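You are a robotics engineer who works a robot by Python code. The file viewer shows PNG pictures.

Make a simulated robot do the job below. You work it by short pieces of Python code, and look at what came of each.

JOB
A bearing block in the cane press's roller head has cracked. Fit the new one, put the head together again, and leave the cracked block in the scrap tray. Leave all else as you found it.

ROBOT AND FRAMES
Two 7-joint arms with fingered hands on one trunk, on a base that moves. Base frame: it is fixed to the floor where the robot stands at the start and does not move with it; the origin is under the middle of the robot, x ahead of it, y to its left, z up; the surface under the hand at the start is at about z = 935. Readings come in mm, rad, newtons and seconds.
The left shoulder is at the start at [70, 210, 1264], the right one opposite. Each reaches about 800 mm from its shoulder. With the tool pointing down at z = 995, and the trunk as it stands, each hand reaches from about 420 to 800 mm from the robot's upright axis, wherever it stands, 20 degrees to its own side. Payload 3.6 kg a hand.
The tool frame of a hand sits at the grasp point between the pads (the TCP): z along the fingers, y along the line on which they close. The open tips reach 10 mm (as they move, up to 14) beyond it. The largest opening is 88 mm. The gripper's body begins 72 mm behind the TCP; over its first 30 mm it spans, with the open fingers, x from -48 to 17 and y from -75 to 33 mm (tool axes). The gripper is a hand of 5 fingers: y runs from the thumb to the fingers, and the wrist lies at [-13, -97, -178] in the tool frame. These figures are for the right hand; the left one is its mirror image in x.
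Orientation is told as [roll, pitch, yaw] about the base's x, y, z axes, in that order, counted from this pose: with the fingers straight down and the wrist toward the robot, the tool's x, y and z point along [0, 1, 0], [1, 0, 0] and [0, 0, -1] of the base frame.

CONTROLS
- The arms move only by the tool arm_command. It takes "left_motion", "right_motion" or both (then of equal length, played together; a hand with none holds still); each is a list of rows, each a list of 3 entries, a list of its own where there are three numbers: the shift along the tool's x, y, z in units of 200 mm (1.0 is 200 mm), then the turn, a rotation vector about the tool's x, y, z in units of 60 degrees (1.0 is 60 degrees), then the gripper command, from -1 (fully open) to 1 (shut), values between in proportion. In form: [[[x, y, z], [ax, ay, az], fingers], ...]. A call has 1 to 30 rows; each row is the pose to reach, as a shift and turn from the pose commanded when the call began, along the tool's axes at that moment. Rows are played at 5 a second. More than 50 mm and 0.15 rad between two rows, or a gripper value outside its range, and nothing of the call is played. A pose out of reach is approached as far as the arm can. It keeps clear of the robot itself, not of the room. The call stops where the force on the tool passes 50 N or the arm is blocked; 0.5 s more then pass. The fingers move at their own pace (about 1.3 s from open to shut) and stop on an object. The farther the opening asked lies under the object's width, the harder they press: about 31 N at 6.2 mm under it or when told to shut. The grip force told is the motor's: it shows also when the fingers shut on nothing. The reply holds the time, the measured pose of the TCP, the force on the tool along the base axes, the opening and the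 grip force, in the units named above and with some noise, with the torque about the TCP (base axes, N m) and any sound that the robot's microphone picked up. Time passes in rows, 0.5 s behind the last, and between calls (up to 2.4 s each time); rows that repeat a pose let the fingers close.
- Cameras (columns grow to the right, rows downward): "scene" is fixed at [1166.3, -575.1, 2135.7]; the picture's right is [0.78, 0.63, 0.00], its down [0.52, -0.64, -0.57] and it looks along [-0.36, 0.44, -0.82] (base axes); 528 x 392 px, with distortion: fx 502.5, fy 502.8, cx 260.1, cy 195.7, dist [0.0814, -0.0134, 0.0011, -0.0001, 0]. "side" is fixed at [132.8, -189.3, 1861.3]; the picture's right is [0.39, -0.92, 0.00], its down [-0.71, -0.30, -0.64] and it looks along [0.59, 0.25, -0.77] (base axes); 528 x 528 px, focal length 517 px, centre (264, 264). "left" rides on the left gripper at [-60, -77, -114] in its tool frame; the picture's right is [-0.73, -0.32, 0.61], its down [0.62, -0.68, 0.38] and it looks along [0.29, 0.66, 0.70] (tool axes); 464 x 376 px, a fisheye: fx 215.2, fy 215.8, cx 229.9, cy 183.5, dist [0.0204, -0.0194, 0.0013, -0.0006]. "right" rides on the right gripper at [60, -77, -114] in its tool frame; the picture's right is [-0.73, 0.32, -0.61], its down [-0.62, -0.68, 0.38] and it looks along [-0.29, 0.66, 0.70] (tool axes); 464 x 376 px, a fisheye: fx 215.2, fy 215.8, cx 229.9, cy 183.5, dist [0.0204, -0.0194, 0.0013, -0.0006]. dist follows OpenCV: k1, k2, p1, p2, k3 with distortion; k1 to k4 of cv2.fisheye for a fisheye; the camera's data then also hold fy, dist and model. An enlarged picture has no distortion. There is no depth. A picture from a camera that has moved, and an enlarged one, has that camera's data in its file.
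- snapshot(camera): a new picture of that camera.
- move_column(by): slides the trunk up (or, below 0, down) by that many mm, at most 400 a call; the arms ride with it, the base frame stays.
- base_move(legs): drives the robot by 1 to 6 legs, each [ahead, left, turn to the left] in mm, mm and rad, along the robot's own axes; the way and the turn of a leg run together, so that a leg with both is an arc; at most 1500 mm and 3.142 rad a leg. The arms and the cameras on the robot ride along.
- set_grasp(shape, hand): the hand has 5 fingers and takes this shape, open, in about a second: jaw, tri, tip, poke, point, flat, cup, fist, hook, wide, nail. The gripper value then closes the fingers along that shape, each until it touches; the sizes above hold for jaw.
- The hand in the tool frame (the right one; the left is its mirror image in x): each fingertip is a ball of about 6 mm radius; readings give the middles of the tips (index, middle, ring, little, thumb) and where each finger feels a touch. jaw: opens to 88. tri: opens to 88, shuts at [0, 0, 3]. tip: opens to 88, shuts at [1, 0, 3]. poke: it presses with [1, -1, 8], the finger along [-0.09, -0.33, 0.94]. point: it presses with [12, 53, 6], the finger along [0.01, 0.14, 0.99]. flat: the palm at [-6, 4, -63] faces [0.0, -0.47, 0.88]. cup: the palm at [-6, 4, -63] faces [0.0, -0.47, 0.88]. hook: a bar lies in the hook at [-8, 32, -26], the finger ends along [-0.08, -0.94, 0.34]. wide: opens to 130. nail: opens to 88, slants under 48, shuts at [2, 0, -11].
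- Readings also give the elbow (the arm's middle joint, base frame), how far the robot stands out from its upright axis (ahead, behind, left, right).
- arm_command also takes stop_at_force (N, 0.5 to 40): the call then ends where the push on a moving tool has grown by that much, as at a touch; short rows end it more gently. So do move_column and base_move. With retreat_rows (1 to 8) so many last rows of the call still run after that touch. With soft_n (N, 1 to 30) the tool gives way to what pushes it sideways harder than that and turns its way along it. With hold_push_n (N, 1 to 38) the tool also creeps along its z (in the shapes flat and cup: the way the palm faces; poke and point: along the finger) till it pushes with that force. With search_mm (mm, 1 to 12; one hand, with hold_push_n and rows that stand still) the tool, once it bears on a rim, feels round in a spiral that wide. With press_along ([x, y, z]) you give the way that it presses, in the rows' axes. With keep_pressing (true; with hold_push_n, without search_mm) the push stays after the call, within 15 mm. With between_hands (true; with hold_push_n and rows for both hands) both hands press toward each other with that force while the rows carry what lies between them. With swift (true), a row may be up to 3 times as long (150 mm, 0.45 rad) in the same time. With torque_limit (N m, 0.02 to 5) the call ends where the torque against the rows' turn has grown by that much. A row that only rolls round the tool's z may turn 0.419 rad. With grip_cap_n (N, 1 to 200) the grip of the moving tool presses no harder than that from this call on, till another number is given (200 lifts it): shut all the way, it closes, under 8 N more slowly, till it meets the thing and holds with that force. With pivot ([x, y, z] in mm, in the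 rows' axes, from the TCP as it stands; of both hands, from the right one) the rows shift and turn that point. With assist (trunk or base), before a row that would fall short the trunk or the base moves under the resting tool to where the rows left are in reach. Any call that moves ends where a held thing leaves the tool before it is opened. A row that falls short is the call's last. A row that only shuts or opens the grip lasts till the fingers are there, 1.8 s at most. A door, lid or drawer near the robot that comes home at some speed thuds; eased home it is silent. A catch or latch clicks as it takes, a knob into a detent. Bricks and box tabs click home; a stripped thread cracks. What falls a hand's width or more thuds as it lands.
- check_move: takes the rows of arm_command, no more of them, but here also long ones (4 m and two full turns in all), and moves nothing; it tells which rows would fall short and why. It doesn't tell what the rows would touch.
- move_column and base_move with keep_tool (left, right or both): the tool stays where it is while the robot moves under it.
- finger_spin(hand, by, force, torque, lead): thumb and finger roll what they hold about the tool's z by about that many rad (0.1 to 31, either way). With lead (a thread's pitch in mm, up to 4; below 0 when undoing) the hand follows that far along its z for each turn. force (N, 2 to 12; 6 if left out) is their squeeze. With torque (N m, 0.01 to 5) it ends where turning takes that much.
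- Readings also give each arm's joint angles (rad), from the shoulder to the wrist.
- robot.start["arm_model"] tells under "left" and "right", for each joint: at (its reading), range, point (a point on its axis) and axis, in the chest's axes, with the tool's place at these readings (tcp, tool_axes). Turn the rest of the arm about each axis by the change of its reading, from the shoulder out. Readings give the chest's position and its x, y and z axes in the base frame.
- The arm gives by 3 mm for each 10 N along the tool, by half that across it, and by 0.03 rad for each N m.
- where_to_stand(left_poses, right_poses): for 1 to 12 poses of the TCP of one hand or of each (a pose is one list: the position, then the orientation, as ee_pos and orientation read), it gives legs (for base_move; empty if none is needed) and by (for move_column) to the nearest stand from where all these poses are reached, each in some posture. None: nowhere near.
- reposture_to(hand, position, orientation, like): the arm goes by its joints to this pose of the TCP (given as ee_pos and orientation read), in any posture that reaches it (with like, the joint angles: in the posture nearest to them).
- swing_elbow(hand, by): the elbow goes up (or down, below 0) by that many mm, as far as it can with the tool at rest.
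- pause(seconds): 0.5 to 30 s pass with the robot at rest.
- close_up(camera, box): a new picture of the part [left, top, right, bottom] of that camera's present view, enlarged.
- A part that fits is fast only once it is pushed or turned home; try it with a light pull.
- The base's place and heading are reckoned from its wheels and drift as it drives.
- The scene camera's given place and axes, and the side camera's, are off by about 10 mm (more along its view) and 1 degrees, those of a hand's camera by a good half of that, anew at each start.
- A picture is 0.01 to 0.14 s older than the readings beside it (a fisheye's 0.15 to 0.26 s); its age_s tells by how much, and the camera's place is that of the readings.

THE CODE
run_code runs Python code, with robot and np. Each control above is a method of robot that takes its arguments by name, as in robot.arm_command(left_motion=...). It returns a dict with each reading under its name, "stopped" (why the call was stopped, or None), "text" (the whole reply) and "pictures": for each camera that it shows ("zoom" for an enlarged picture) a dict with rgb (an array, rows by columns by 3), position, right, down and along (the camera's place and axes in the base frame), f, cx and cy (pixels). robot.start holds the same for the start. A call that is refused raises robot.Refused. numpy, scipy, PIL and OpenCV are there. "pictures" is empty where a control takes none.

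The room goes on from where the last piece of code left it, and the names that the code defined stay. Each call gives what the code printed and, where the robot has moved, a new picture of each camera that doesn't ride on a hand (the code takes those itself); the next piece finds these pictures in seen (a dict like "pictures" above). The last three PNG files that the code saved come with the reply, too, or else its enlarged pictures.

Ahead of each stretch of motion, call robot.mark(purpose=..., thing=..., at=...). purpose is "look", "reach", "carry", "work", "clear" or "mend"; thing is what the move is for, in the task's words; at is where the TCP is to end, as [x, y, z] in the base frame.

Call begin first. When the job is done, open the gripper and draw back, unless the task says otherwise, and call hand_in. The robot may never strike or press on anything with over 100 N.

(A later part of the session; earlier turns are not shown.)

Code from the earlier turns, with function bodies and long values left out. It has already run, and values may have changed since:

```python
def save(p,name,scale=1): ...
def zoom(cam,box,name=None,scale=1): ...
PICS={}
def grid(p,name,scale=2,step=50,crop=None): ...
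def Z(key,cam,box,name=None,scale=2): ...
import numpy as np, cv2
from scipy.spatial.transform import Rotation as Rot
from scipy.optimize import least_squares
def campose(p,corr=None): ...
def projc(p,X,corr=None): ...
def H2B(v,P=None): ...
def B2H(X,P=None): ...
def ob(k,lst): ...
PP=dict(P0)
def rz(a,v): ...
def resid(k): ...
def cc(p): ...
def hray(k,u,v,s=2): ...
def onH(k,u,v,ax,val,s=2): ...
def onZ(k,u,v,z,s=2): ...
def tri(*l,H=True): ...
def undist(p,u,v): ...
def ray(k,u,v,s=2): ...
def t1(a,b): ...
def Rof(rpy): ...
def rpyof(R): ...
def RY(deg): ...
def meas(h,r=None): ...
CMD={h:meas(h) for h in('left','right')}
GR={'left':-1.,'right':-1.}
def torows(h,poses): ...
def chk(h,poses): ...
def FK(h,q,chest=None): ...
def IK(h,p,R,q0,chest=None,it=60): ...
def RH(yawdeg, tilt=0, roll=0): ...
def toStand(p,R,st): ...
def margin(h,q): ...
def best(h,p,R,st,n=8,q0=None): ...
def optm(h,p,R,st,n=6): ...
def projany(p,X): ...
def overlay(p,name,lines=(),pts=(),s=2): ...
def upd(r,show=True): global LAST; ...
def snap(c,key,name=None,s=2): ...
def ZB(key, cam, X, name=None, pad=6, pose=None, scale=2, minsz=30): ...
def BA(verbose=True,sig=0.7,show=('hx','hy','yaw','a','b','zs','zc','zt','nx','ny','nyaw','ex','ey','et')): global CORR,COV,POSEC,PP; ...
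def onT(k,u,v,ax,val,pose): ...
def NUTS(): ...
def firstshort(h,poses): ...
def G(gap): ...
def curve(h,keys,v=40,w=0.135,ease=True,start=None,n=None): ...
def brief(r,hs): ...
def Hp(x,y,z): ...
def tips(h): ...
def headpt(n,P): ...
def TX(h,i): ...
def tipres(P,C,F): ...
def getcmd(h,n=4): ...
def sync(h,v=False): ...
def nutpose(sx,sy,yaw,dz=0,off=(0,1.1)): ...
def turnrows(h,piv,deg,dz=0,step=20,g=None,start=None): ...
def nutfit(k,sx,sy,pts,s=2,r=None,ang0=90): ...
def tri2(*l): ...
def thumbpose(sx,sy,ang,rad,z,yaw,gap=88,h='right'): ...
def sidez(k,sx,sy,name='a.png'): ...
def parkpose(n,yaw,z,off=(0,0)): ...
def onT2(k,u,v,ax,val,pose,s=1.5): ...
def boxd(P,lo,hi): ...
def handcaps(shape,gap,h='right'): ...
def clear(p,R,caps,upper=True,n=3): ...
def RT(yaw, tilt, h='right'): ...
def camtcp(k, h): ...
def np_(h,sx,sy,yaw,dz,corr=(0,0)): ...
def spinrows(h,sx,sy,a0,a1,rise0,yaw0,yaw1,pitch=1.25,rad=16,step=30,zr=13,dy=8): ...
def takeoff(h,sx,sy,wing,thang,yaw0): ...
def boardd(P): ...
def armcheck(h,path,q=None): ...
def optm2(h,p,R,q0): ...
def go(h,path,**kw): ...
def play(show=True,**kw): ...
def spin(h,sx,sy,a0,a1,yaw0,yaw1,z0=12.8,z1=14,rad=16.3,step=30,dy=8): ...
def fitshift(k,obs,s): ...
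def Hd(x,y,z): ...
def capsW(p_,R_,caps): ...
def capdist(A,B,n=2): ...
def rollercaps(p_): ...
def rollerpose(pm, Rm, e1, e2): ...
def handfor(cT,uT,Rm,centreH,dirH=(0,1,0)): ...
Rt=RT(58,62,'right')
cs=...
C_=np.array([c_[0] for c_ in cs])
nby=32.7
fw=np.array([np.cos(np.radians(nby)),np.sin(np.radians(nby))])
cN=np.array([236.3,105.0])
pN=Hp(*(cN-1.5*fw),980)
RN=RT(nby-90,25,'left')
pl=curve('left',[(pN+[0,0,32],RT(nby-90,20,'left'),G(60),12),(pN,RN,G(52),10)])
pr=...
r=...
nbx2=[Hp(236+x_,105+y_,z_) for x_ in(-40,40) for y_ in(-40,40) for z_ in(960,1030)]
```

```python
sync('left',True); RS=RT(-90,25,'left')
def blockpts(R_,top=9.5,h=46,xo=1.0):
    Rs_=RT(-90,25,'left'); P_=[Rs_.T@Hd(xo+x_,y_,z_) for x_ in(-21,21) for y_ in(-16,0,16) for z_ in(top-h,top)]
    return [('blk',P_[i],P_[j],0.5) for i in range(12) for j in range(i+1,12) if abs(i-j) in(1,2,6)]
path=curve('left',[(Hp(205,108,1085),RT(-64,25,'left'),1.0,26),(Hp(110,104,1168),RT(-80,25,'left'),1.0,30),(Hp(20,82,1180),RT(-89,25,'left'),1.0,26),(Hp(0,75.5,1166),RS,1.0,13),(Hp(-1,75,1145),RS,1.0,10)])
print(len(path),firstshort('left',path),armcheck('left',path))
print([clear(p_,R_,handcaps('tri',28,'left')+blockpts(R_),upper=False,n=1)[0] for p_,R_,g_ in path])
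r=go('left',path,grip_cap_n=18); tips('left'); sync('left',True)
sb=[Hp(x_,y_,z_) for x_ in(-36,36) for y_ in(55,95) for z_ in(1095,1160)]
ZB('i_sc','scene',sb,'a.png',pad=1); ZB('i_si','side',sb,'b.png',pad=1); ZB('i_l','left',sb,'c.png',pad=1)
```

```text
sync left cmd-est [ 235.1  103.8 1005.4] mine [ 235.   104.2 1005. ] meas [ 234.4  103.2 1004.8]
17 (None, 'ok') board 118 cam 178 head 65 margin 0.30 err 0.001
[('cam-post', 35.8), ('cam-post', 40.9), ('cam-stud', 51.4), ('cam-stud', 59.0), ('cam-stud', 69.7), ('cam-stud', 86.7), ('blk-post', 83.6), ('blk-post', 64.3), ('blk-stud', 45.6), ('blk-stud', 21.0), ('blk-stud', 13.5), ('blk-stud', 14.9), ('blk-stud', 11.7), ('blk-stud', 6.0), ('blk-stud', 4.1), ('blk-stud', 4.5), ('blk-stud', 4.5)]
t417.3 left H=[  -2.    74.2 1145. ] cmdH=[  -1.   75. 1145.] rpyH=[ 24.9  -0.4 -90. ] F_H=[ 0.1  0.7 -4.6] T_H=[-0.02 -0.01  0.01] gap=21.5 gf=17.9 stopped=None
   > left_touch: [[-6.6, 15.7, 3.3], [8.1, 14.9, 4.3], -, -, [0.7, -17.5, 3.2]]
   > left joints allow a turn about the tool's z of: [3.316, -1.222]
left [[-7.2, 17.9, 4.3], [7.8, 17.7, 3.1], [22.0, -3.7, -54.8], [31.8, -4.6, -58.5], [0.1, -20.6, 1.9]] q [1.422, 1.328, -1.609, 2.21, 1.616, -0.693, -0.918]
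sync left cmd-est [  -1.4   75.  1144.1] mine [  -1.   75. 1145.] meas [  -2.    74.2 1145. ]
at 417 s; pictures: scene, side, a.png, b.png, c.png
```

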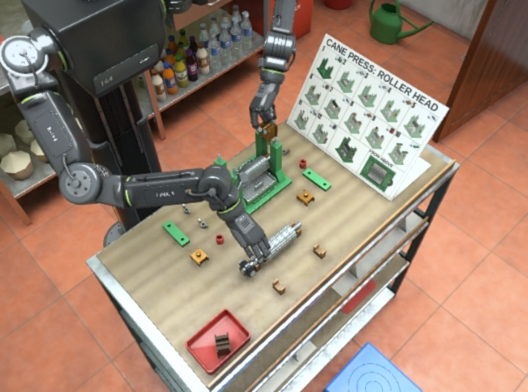

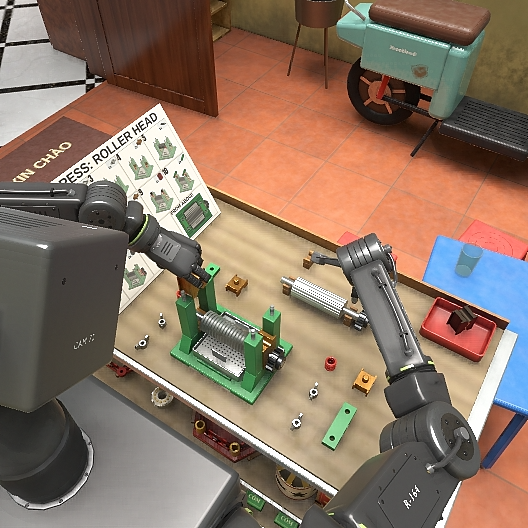

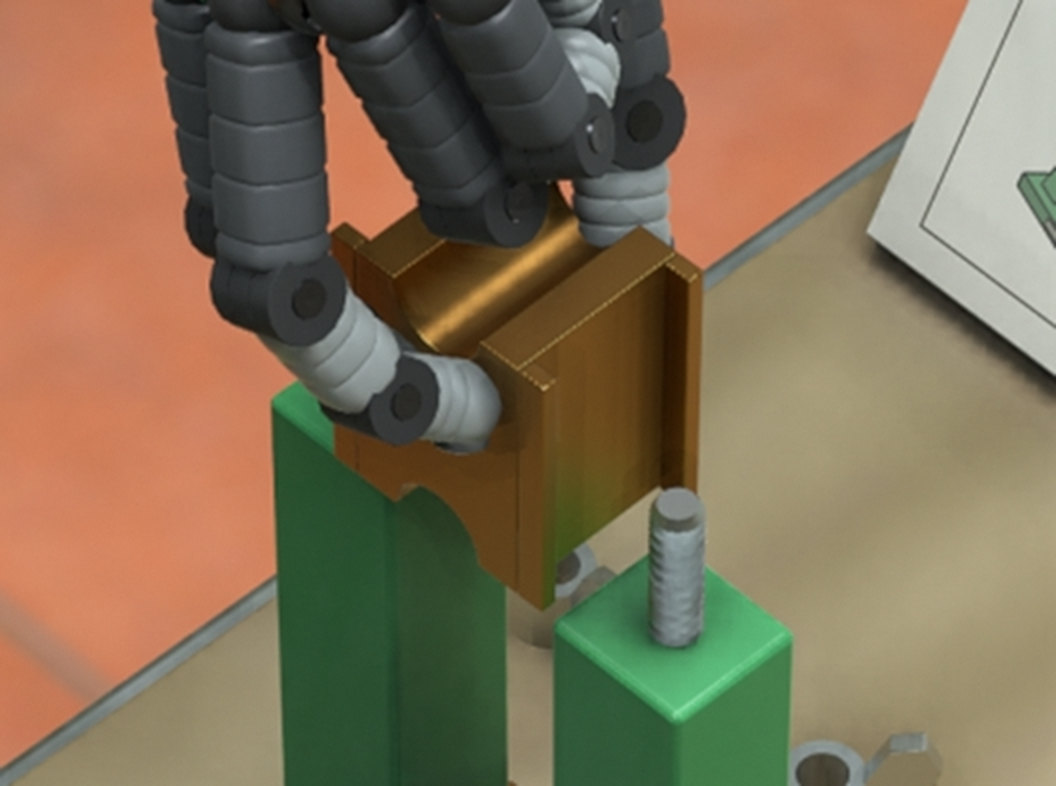

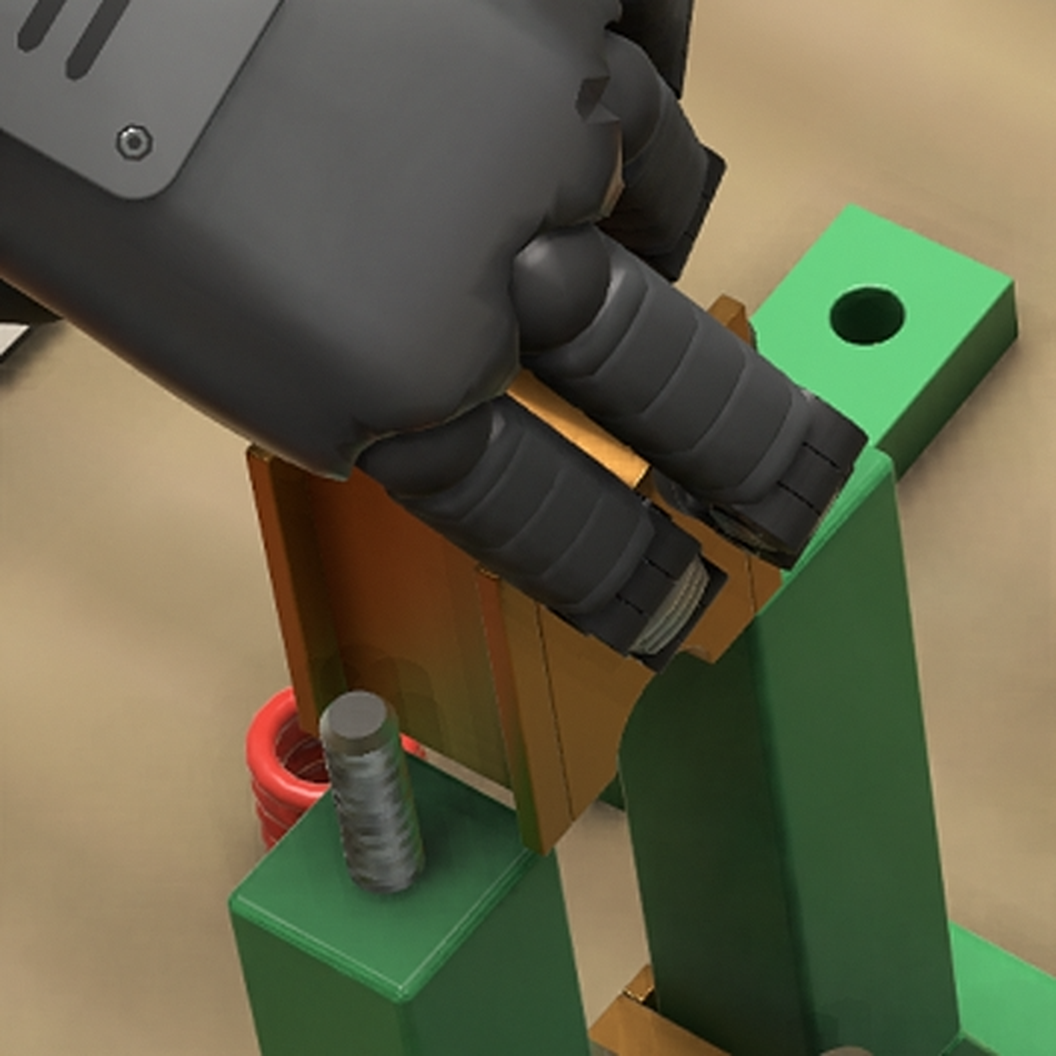

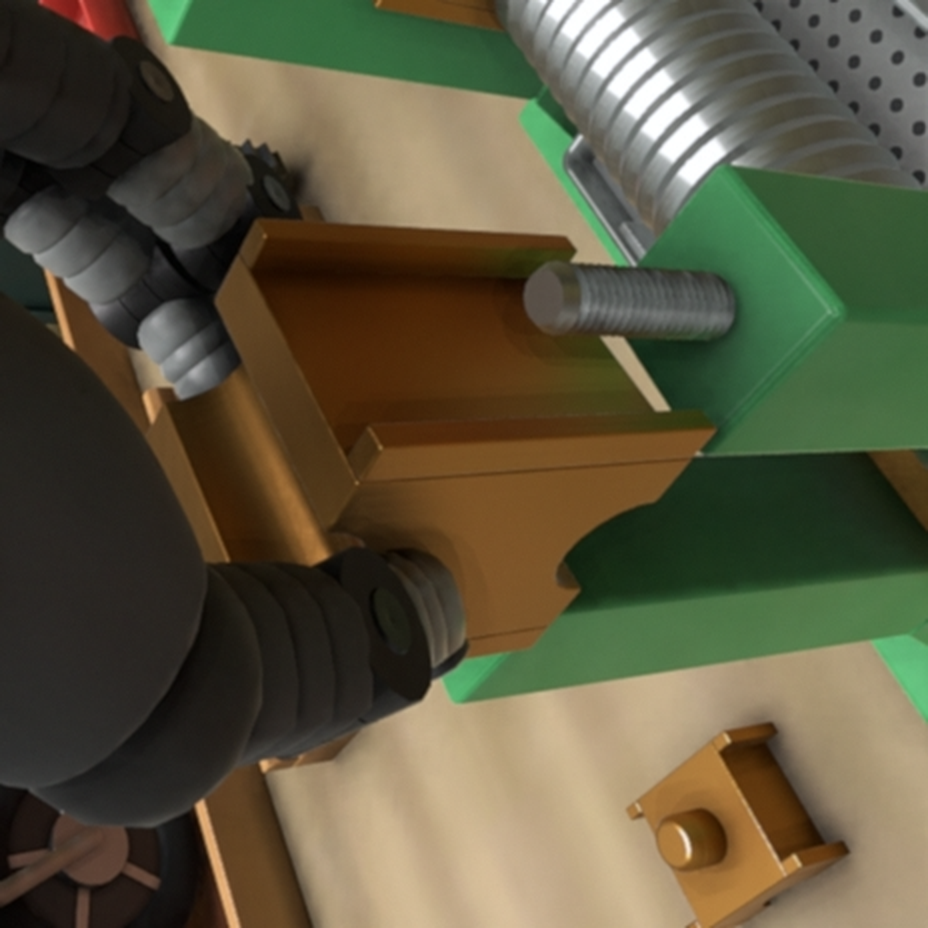

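```python
def blockfit(obs,ref,p0=(0,75,1108),s=2,show=True):
    # obs: (picture, point in the block's frame (origin: middle of its underside), u, v); ref: (picture, head point, u, v)
    keys=sorted({o[0] for o in obs}); off={}
    for k in keys:
        d_=[np.array([u,v])-projany(PICS[k],Hp(*X))[0]*s for kk,X,u,v in ref if kk==k]
        off[k]=np.mean(d_,0) if d_ else np.zeros(2)
        if show: print(k,'offset px',off[k].round(1),'spread',np.abs(np.array(d_)-off[k]).max().round(1) if d_ else None)
    def res(w):
        Rb=Rot.from_rotvec(np.radians(w[3:6])).as_matrix()
        return np.concatenate([projany(PICS[k],Hp(*(w[:3]+Rb@np.array(X,float))))[0]*s+off[k]-[u,v] for k,X,u,v in obs])
    so=least_squares(res,list(p0)+[0,0,0],loss='soft_l1',f_scale=2)
    if show: print('pos',so.x[:3].round(2),'rot deg',so.x[3:].round(2),'res px',np.abs(so.fun).reshape(-1,2).max(1).round(0))
    return so.x
fx,fy,bx_,hh=20.9,15.6,16.4,46
obs=[('i_sc',(fx,-fy,0),543,609),('i_sc',(fx,-fy,hh),545,390),('i_sc',(fx,fy,hh),702,273),('i_sc',(-fx,-fy,hh),332,233),('i_sc',(-fx,-fy,0),336,457),
('i_sc',(bx_,-fy,0),518,591),('i_sc',(bx_,-fy,hh),519,369),('i_sc',(-bx_,-fy,0),356,473),('i_sc',(-bx_,-fy,hh),355,251),
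('i_si',(-fx,-fy,0),546,855),('i_si',(-fx,-fy,hh),499,574),('i_si',(-fx,fy,hh),248,453),('i_si',(-fx,fy,0),300,728),('i_si',(fx,-fy,hh),743,303),('i_si',(-bx_,-fy,0),573,823)]
ref=[('i_sc',(17.2,63.7,1101.6),556,627),('i_sc',(42.4,63.9,1101.6),678,720),('i_sc',(42.4,86.3,1101.6),792,635),('i_sc',(30,75,1128),679,506),('i_sc',(-42.4,63.7,1101.6),273,401),
('i_si',(-42.4,86.3,1101.6),230,903),('i_si',(-42.4,63.9,1101.6),402,999),('i_si',(-30,75,1128),357,713),('i_si',(42.4,63.7,1101.6),893,457)]
w=blockfit(obs,ref)
for k,X,u,v in ref: print(k,X,(np.array([u,v])-projany(PICS[k],Hp(*X))[0]*2).round(1))
```

```text
i_sc offset px [4.6 3.4] spread 3.7
i_si offset px [ 0.2 -5.6] spread 2.8
pos [  -2.87   75.2  1108.07] rot deg [0.16 0.31 1.66] res px [3. 0. 3. 2. 1. 4. 3. 1. 3. 0. 4. 3. 2. 3. 2.]
i_sc (17.2, 63.7, 1101.6) [5.3 5.9]
i_sc (42.4, 63.9, 1101.6) [2.1 1.6]
i_sc (42.4, 86.3, 1101.6) [1.9 0. ]
i_sc (30, 75, 1128) [5.5 3.5]
i_sc (-42.4, 63.7, 1101.6) [8.3 5.7]
i_si (-42.4, 86.3, 1101.6) [ 2.1 -5.5]
i_si (-42.4, 63.9, 1101.6) [ 2.9 -6.1]
i_si (-30, 75, 1128) [-1.6 -7.3]
i_si (42.4, 63.7, 1101.6) [-2.6 -3.4]
at 417 s; pictures: none, as the robot has not moved
```

```python
def correct(h,w,target,rot=(0,0,0)):
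    # hand pose that brings the fitted block (w) to the target (head coordinates, upright)
    pm,Rm=CMD[h]; Rh=Rot.from_euler('z',PP['yaw']).as_matrix()
    dR=Rh@Rot.from_rotvec(np.radians(rot)).as_matrix()@Rot.from_rotvec(np.radians(w[3:6])).as_matrix().T@Rh.T
    return Hp(*target)+dR@(pm-Hp(*w[:3])),dR@Rm
pI,RI=correct('left',w,(0,75,1103.5)); print(B2H(pI))
pm,Rm=CMD['left']
r=play(left=[(pI+[0,0,2.5],RI,1.0),(pI,RI,1.0)],grip_cap_n=18); sync('left',True)
sb=[Hp(x_,y_,z_) for x_ in(-30,34) for y_ in(57,93) for z_ in(1095,1152)]
ZB('i_sc','scene',sb,'a.png',pad=1); ZB('i_si','side',sb,'b.png',pad=1); ZB('i_l','left',[Hp(x_,y_,z_) for x_ in(-34,24) for y_ in(60,92) for z_ in(1092,1125)],'c.png',pad=1)
```

```text
[   1.25   74.83 1139.57]
t418.0 left H=[   0.3   74.8 1139.4] cmdH=[   1.3   74.8 1139.6] rpyH=[ 25.5  -0.5 -91.5] F_H=[-0.5  0.6 -3.9] T_H=[-0.02 -0.02  0.  ] gap=21.5 gf=18.0 stopped=None
   > left_touch: [[-6.9, 15.3, 3.5], [8.6, 14.8, 4.4], -, -, [0.2, -16.4, 1.8]]
   > left joints allow a turn about the tool's z of: [3.316, -0.349]
sync left cmd-est [   1.4   74.8 1139.7] mine [   1.3   74.8 1139.6] meas [   0.3   74.8 1139.4]
at 418 s; pictures: scene, side, a.png, b.png, c.png
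```

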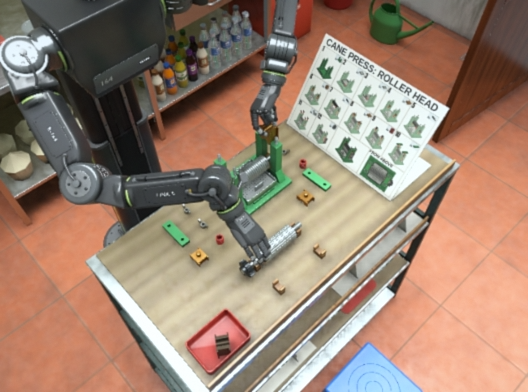

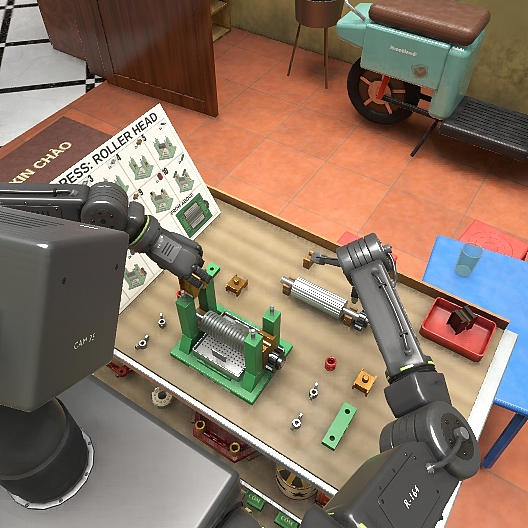

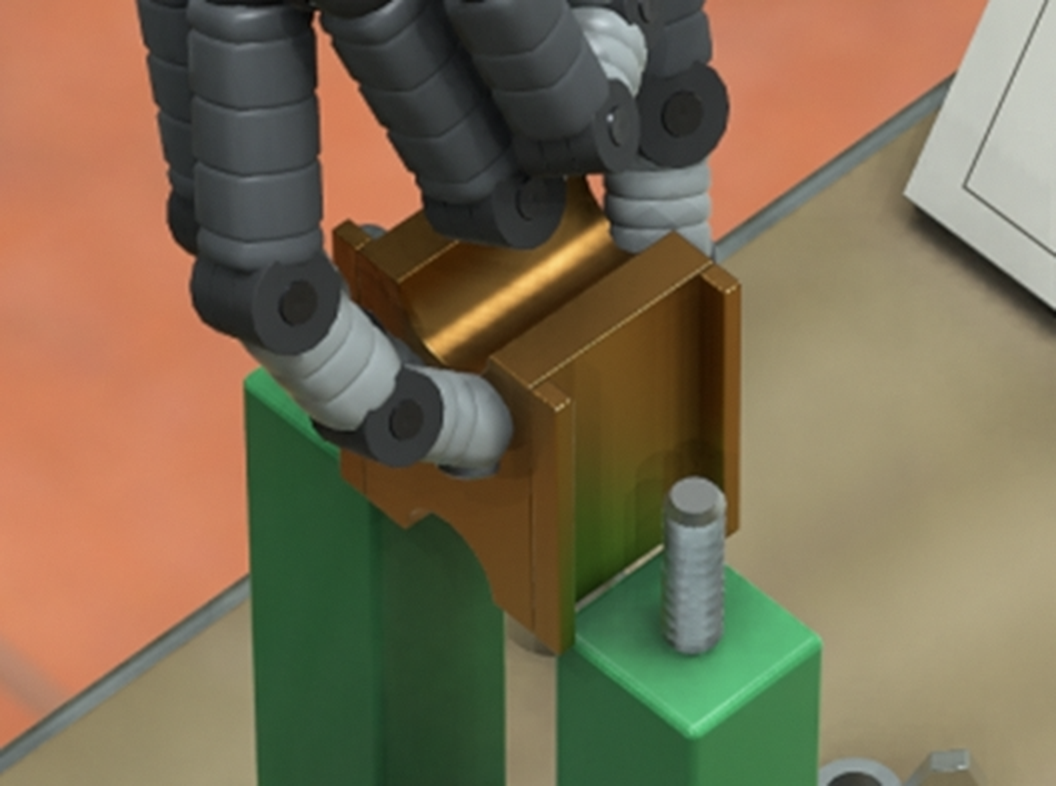

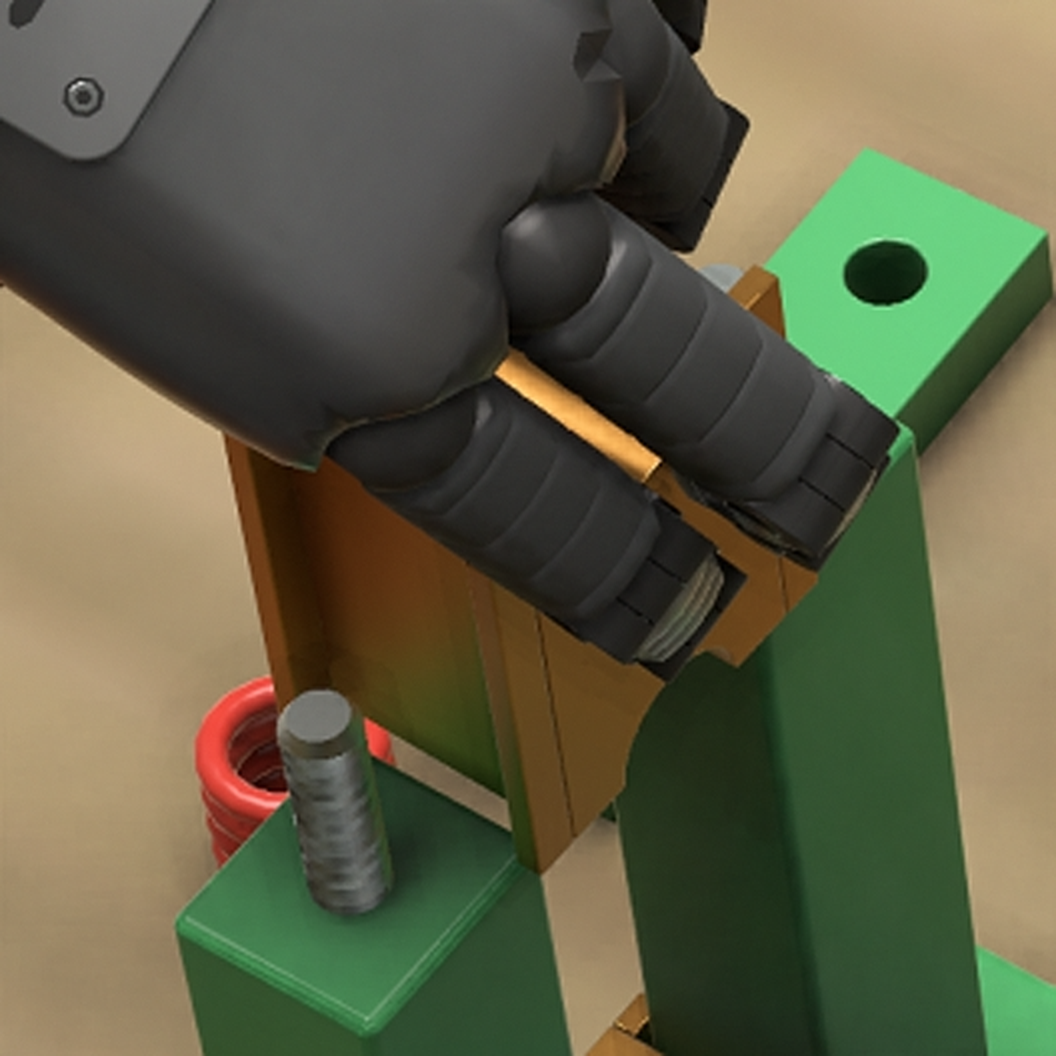

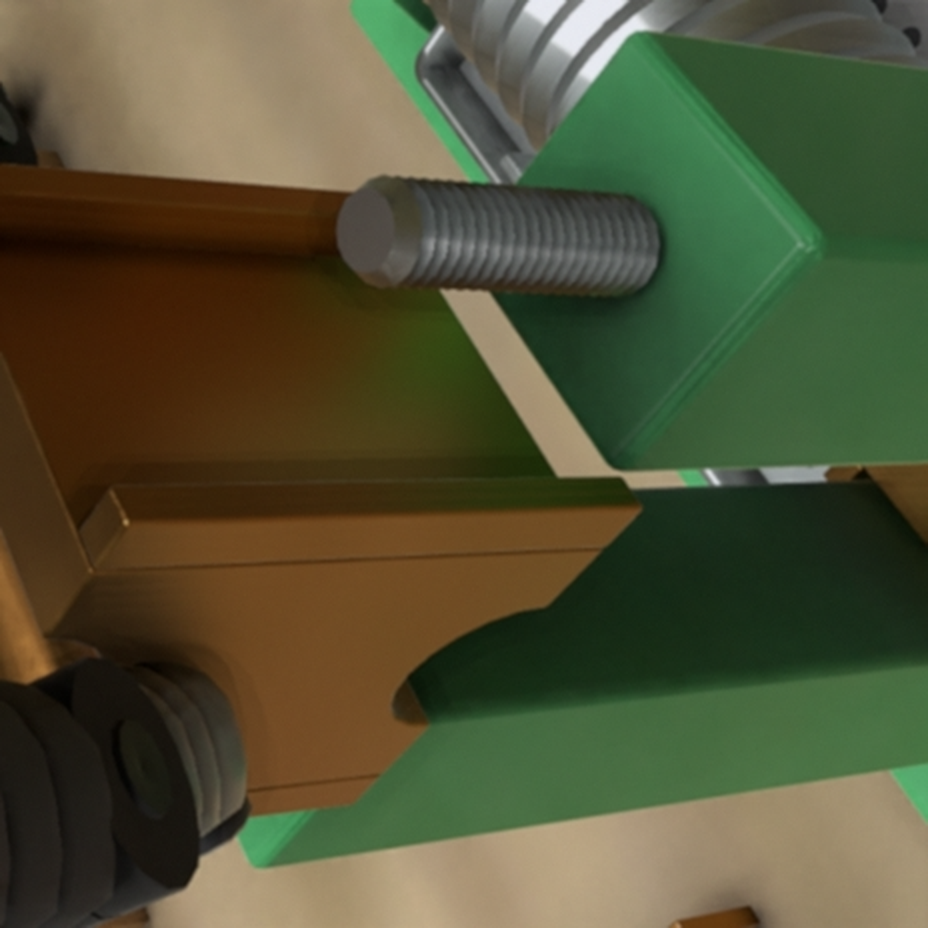

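```python
obs=[('i_sc',(fx,-fy,0),561,654),('i_sc',(fx,-fy,hh),558,410),('i_sc',(fx,fy,hh),739,283),('i_sc',(fx,fy,0),739,531),('i_sc',(-fx,-fy,hh),333,231),('i_sc',(-fx,-fy,0),341,478),
('i_sc',(bx_,-fy,0),534,633),('i_sc',(bx_,-fy,hh),531,388),('i_sc',(-bx_,-fy,0),365,495),('i_sc',(-bx_,-fy,hh),357,250),
('i_si',(-fx,-fy,0),541,875),('i_si',(fx,-fy,hh),777,277),('i_si',(-bx_,-fy,0),574,840),('i_si',(fx,-fy,0),817,580),('i_si',(bx_,-fy,0),786,612)]
ref=[('i_sc',(42.4,63.9,1101.6),693,733),('i_sc',(42.4,86.3,1101.6),821,640),('i_sc',(30,75,1128),695,497),('i_sc',(-42.4,63.7,1101.6),245,383),
('i_si',(-42.4,86.3,1101.6),176,925),('i_si',(-42.4,63.9,1101.6),371,1031),('i_si',(-30,75,1128),319,715),('i_si',(42.4,63.7,1101.6),916,435)]
w=blockfit(obs,ref,p0=(0,75,1104))
# width of the slot from the posts' inner upright edges
for k,u,v in (('i_sc',557,700),('i_sc',557,780),('i_si',548,920),('i_si',570,1040)):
    print(k,onH(k,u,v,'y',63.7).round(1))
for k,u,v in (('i_sc',380,600),('i_sc',383,780),('i_si',775,700),('i_si',818,1040)):
    print(k,onH(k,u,v,'y',63.7).round(1))
```

```text
i_sc offset px [3.5 2.5] spread 5.6
i_si offset px [ 1.2 -4.8] spread 6.4
pos [   1.05   76.06 1102.83] rot deg [ 0.61 -0.33 -1.06] res px [2. 1. 3. 2. 3. 2. 3. 2. 0. 2. 2. 1. 5. 1. 3.]
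i_sc [  17.8   63.7 1087.7]
i_sc [  17.8   63.7 1072. ]
i_si [ -17.2   63.7 1091. ]
i_si [ -17.1   63.7 1071.4]
i_sc [ -15.6   63.7 1079.7]
i_sc [ -15.6   63.7 1043.8]
i_si [  17.6   63.7 1086.6]
i_si [  16.8   63.7 1031.2]
at 418 s; pictures: none, as the robot has not moved
```

```python
w2=w.copy(); w2[0]=1.2; w2[3:6]=[0.3,-0.15,-0.75]
pI,RI=correct('left',w2,(0,75.1,1103)); print(B2H(pI))
path=[(pI+[0,0,dz],RI,1.0) for dz in (0,-1.5,-4,-8,-14,-22,-31,-40)]
r=go('left',path,grip_cap_n=18,stop_at_force=5); sync('left',True); tips('left')
sb=[Hp(x_,y_,z_) for x_ in(-40,40) for y_ in(50,100) for z_ in(1050,1170)]
ZB('i_sc','scene',sb,'a.png',pad=1); ZB('i_si','side',sb,'b.png',pad=1); snap('left','i_l','c.png')
```

```text
[   0.28   74.02 1139.84]
t420.6 left H=[  -0.4   75.  1100.9] cmdH=[   0.3   74.  1099.8] rpyH=[ 25.3  -0.6 -91. ] F_H=[ 1.3  0.6 -3.1] T_H=[-0.01 -0.03  0.01] gap=21.0 gf=18.4 stopped=None
   > left_touch: [[-7.1, 15.2, 4.0], [6.7, 14.8, 4.1], -, -, [0.0, -17.3, 2.7]]
   > left joints allow a turn about the tool's z of: [3.316, -0.349]
sync left cmd-est [   0.    74.3 1100. ] mine [   0.3   74.  1099.8] meas [  -0.4   75.  1100.9]
left [[-7.2, 17.9, 4.3], [7.2, 17.5, 4.2], [22.0, -3.7, -54.8], [31.8, -4.6, -58.5], [0.5, -19.8, 3.4]] q [1.321, 1.297, -1.649, 2.157, 1.557, -0.59, -0.979]
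at 421 s; pictures: scene, side, a.png, b.png, c.png
```

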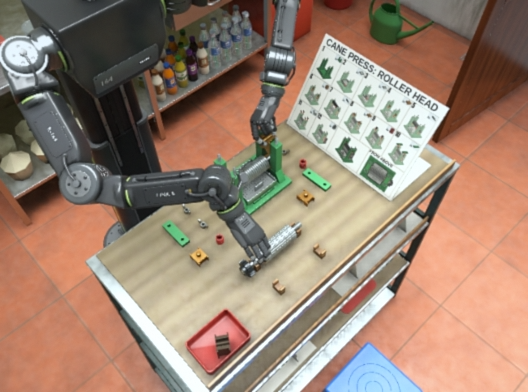

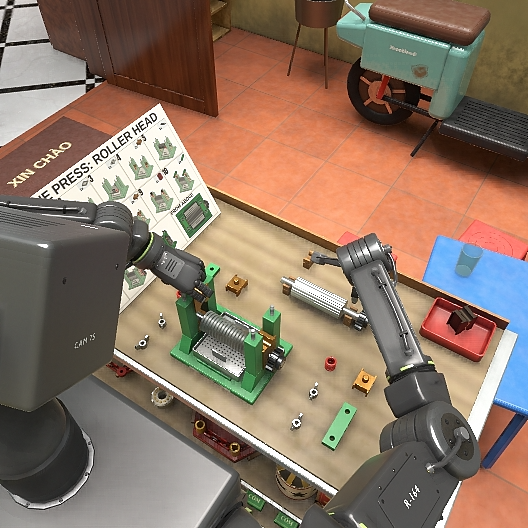

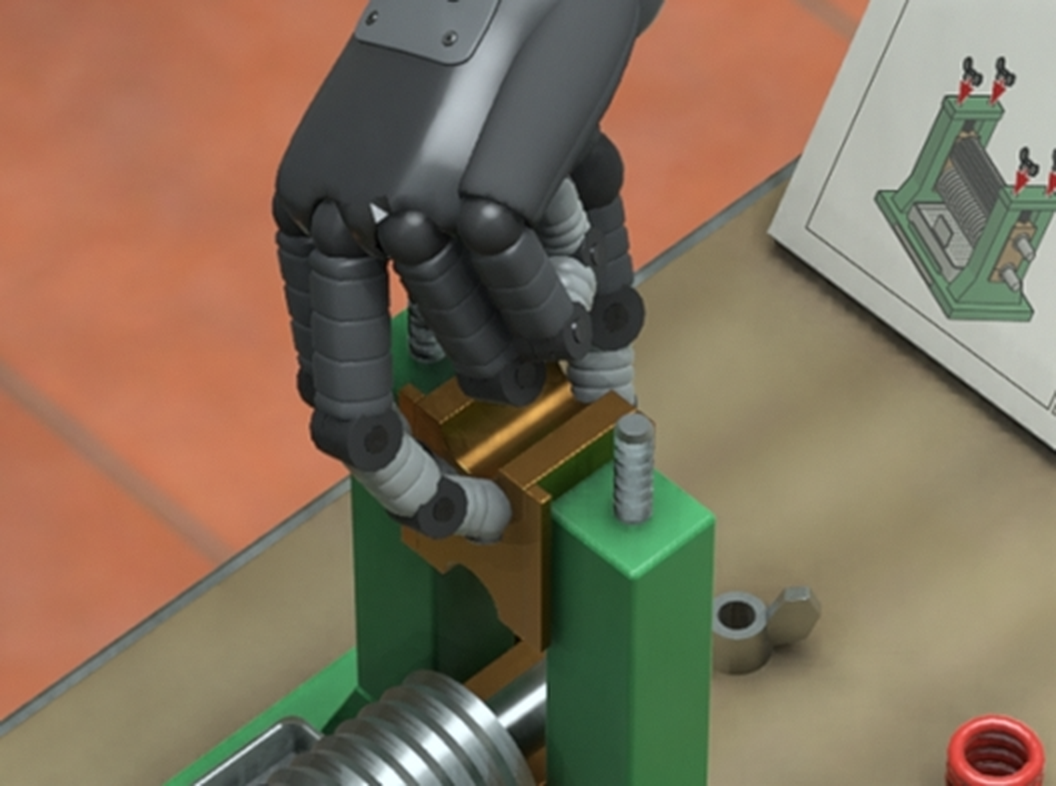

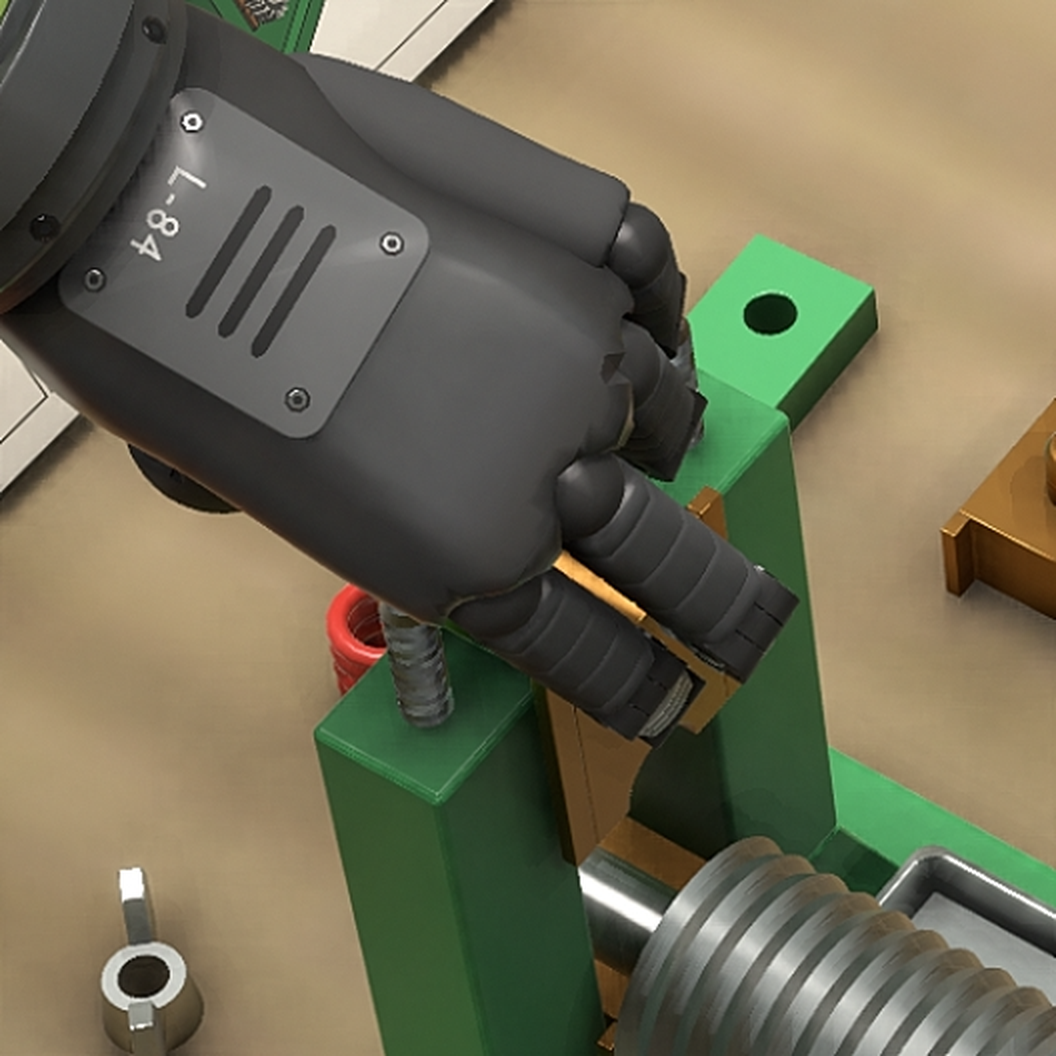

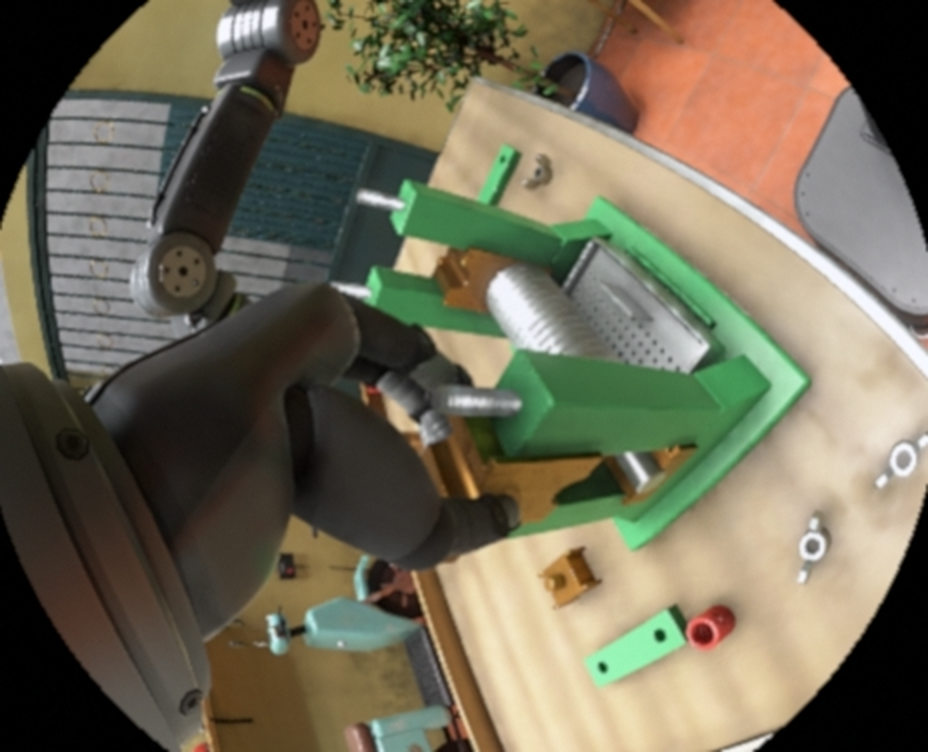

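```python
pm,Rm=CMD['left']; p0=B2H(pm)
path=[(Hp(p0[0]+0.2,p0[1]+dy,z_),RI,1.0) for dy,z_ in ((.5,1095),(1,1088),(1.3,1081),(1.3,1076),(1.3,1072),(1.3,1069),(1.3,1067))]
r=go('left',path,grip_cap_n=18,stop_at_force=3); sync('left',True); tips('left')
sb=[Hp(x_,y_,z_) for x_ in(-40,40) for y_ in(50,100) for z_ in(1020,1145)]
ZB('i_sc','scene',sb,'a.png',pad=1); ZB('i_si','side',sb,'b.png',pad=1); snap('left','i_l','c.png')
```

```text
t422.6 left H=[   1.    74.6 1068.4] cmdH=[   0.2   75.6 1067. ] rpyH=[ 25.1  -1.1 -90.5] F_H=[ 0.7 -1.2 -3. ] T_H=[ 0.02 -0.01  0.01] gap=21.0 gf=17.8 stopped=None
   > left_touch: [[-7.1, 14.7, 3.3], [6.7, 15.1, 4.0], -, -, [0.2, -17.3, 3.5]]
   > left joints allow a turn about the tool's z of: [3.142, -0.175]
sync left cmd-est [   0.1   75.2 1067. ] mine [   0.2   75.6 1067. ] meas [   1.    74.6 1068.4]
left [[-7.2, 17.9, 4.3], [7.2, 17.5, 4.2], [22.0, -3.7, -54.8], [31.8, -4.6, -58.5], [0.5, -19.8, 3.4]] q [1.25, 1.271, -1.676, 2.107, 1.527, -0.515, -1.009]
at 423 s; pictures: scene, side, a.png, b.png, c.png
```

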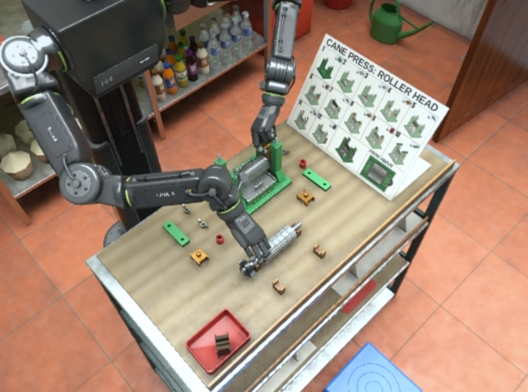

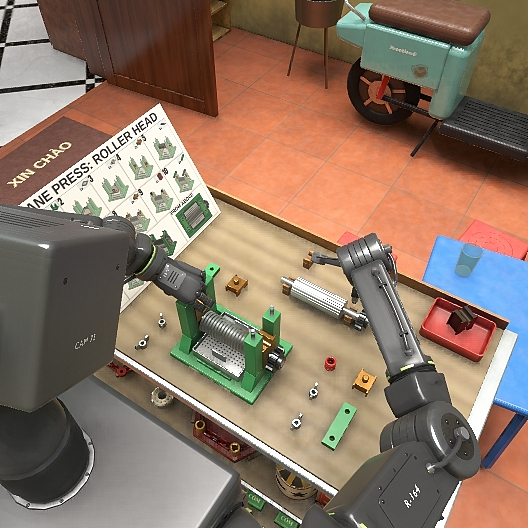

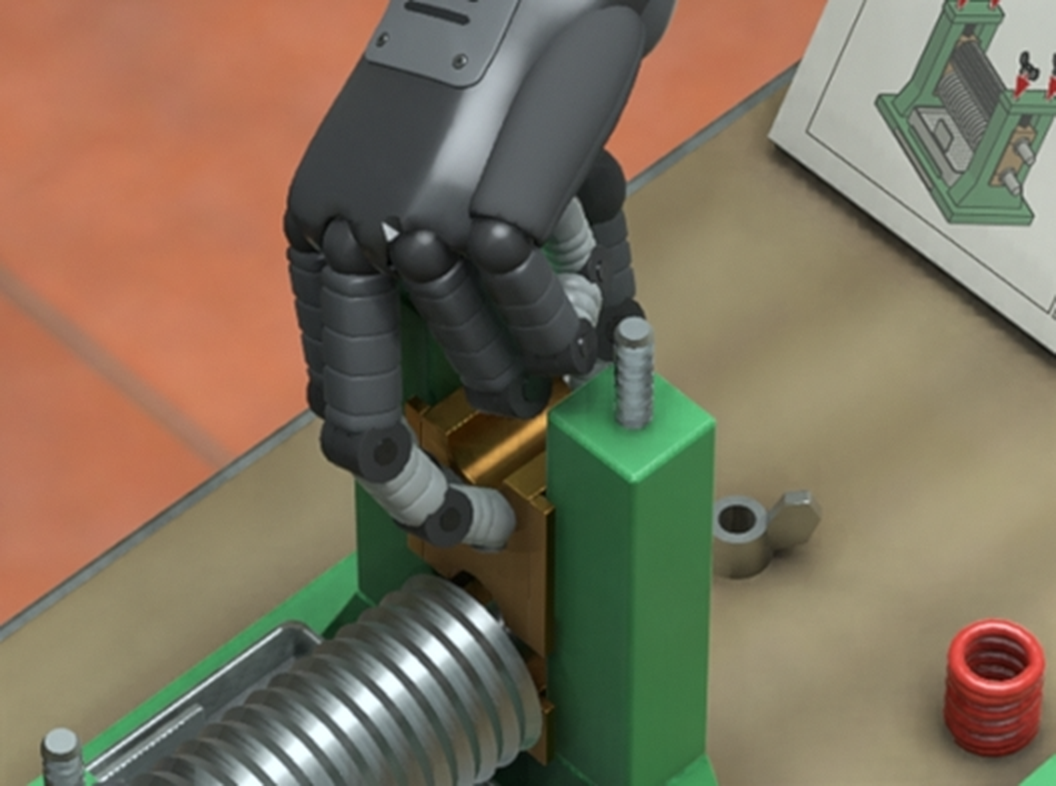

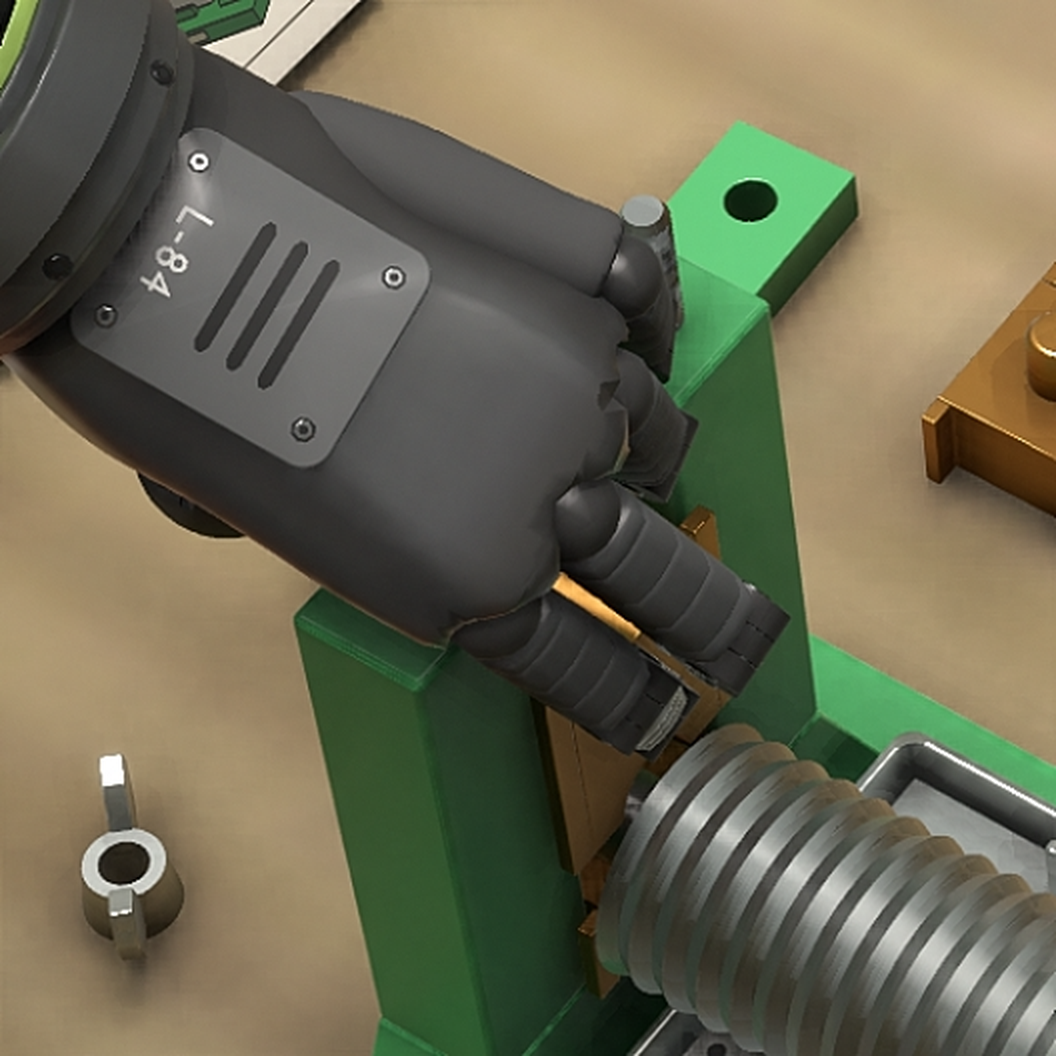

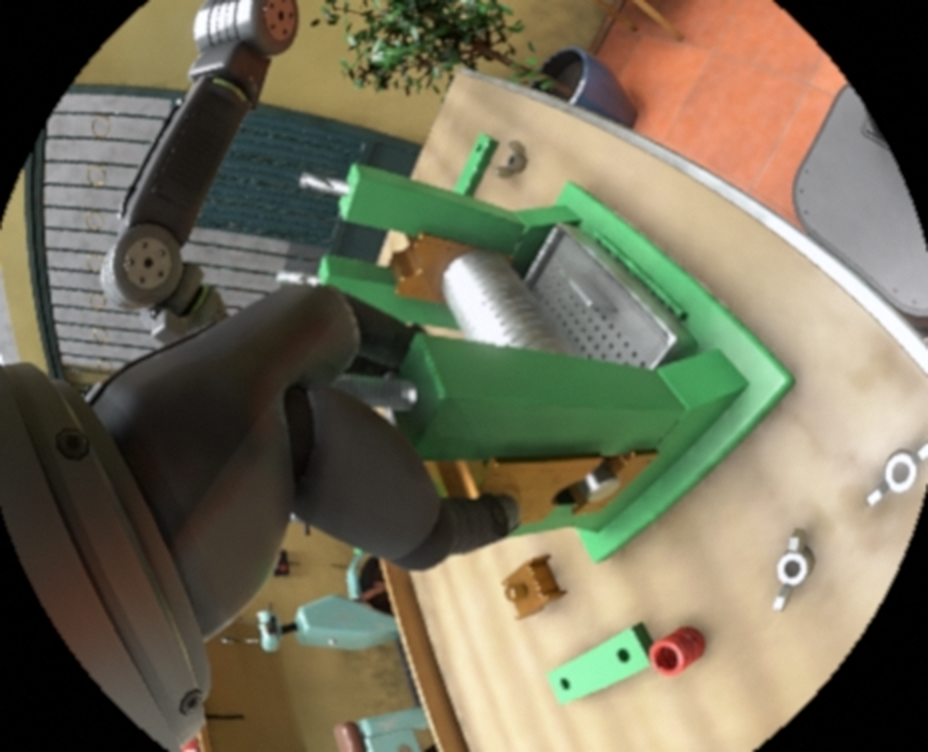

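```python
pm,Rm=CMD['left']; p0=B2H(pm)
robot.mark(purpose='clear',thing='new bearing block',at=list(map(float,Hp(0,76,1150))))
r=play(left=[(pm,RI,G(44))],grip_cap_n=200)
print(r['text'][-300:])
sync('left')
path=[(p_,R_,G(44)) for p_,R_,g_ in curve('left',[(Hp(p0[0],p0[1],1110),RI,G(44),14),(Hp(p0[0]+2,p0[1]+4,1150),RI,G(44),22)])]
r=go('left',path,grip_cap_n=200)
sb=[Hp(x_,y_,z_) for x_ in(-30,30) for y_ in(55,95) for z_ in(1000,1105)]
ZB('i_sc','scene',sb,'a.png',pad=1); ZB('i_si','side',sb,'b.png',pad=1); ZB('i_l','left',sb,'c.png',pad=1)
```

```text
t424.4 left H=[  -0.6   74.  1066.2] cmdH=[   0.1   75.2 1067. ] rpyH=[ 25.4  -0.7 -91. ] F_H=[-0.2  0.1 -0.1] T_H=[-0.03 -0.    0.02] gap=43.4 gf=0.0 stopped=None
   > left joints allow a turn about the tool's z of: [3.142, -0.175]
 a turn about the tool's z of: [3.142, -0.175]
trunk travel left (down, up): [-905.0, 35.0]
robot x, y, heading: [133.7, 44.3, -0.163]
stands out: [713.0, 267.0, 563.0, 343.0]
chest position: [139.2, 42.2, 1369.2]
chest axes: [[0.987, -0.1605, -0.0028], [0.1605, 0.987, -0.001], [0.003, 0.0005, 1.0]]
t426.2 left H=[   1.2   79.1 1149.6] cmdH=[   2.1   79.2 1150. ] rpyH=[ 25.4  -0.7 -91. ] F_H=[ 0.5  0.8 -0.7] T_H=[-0.03  0.02 -0.02] gap=43.2 gf=0.0 stopped=None
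   > left joints allow a turn about the tool's z of: [3.316, -0.349]
at 426 s; pictures: scene, side, a.png, b.png, c.png
```

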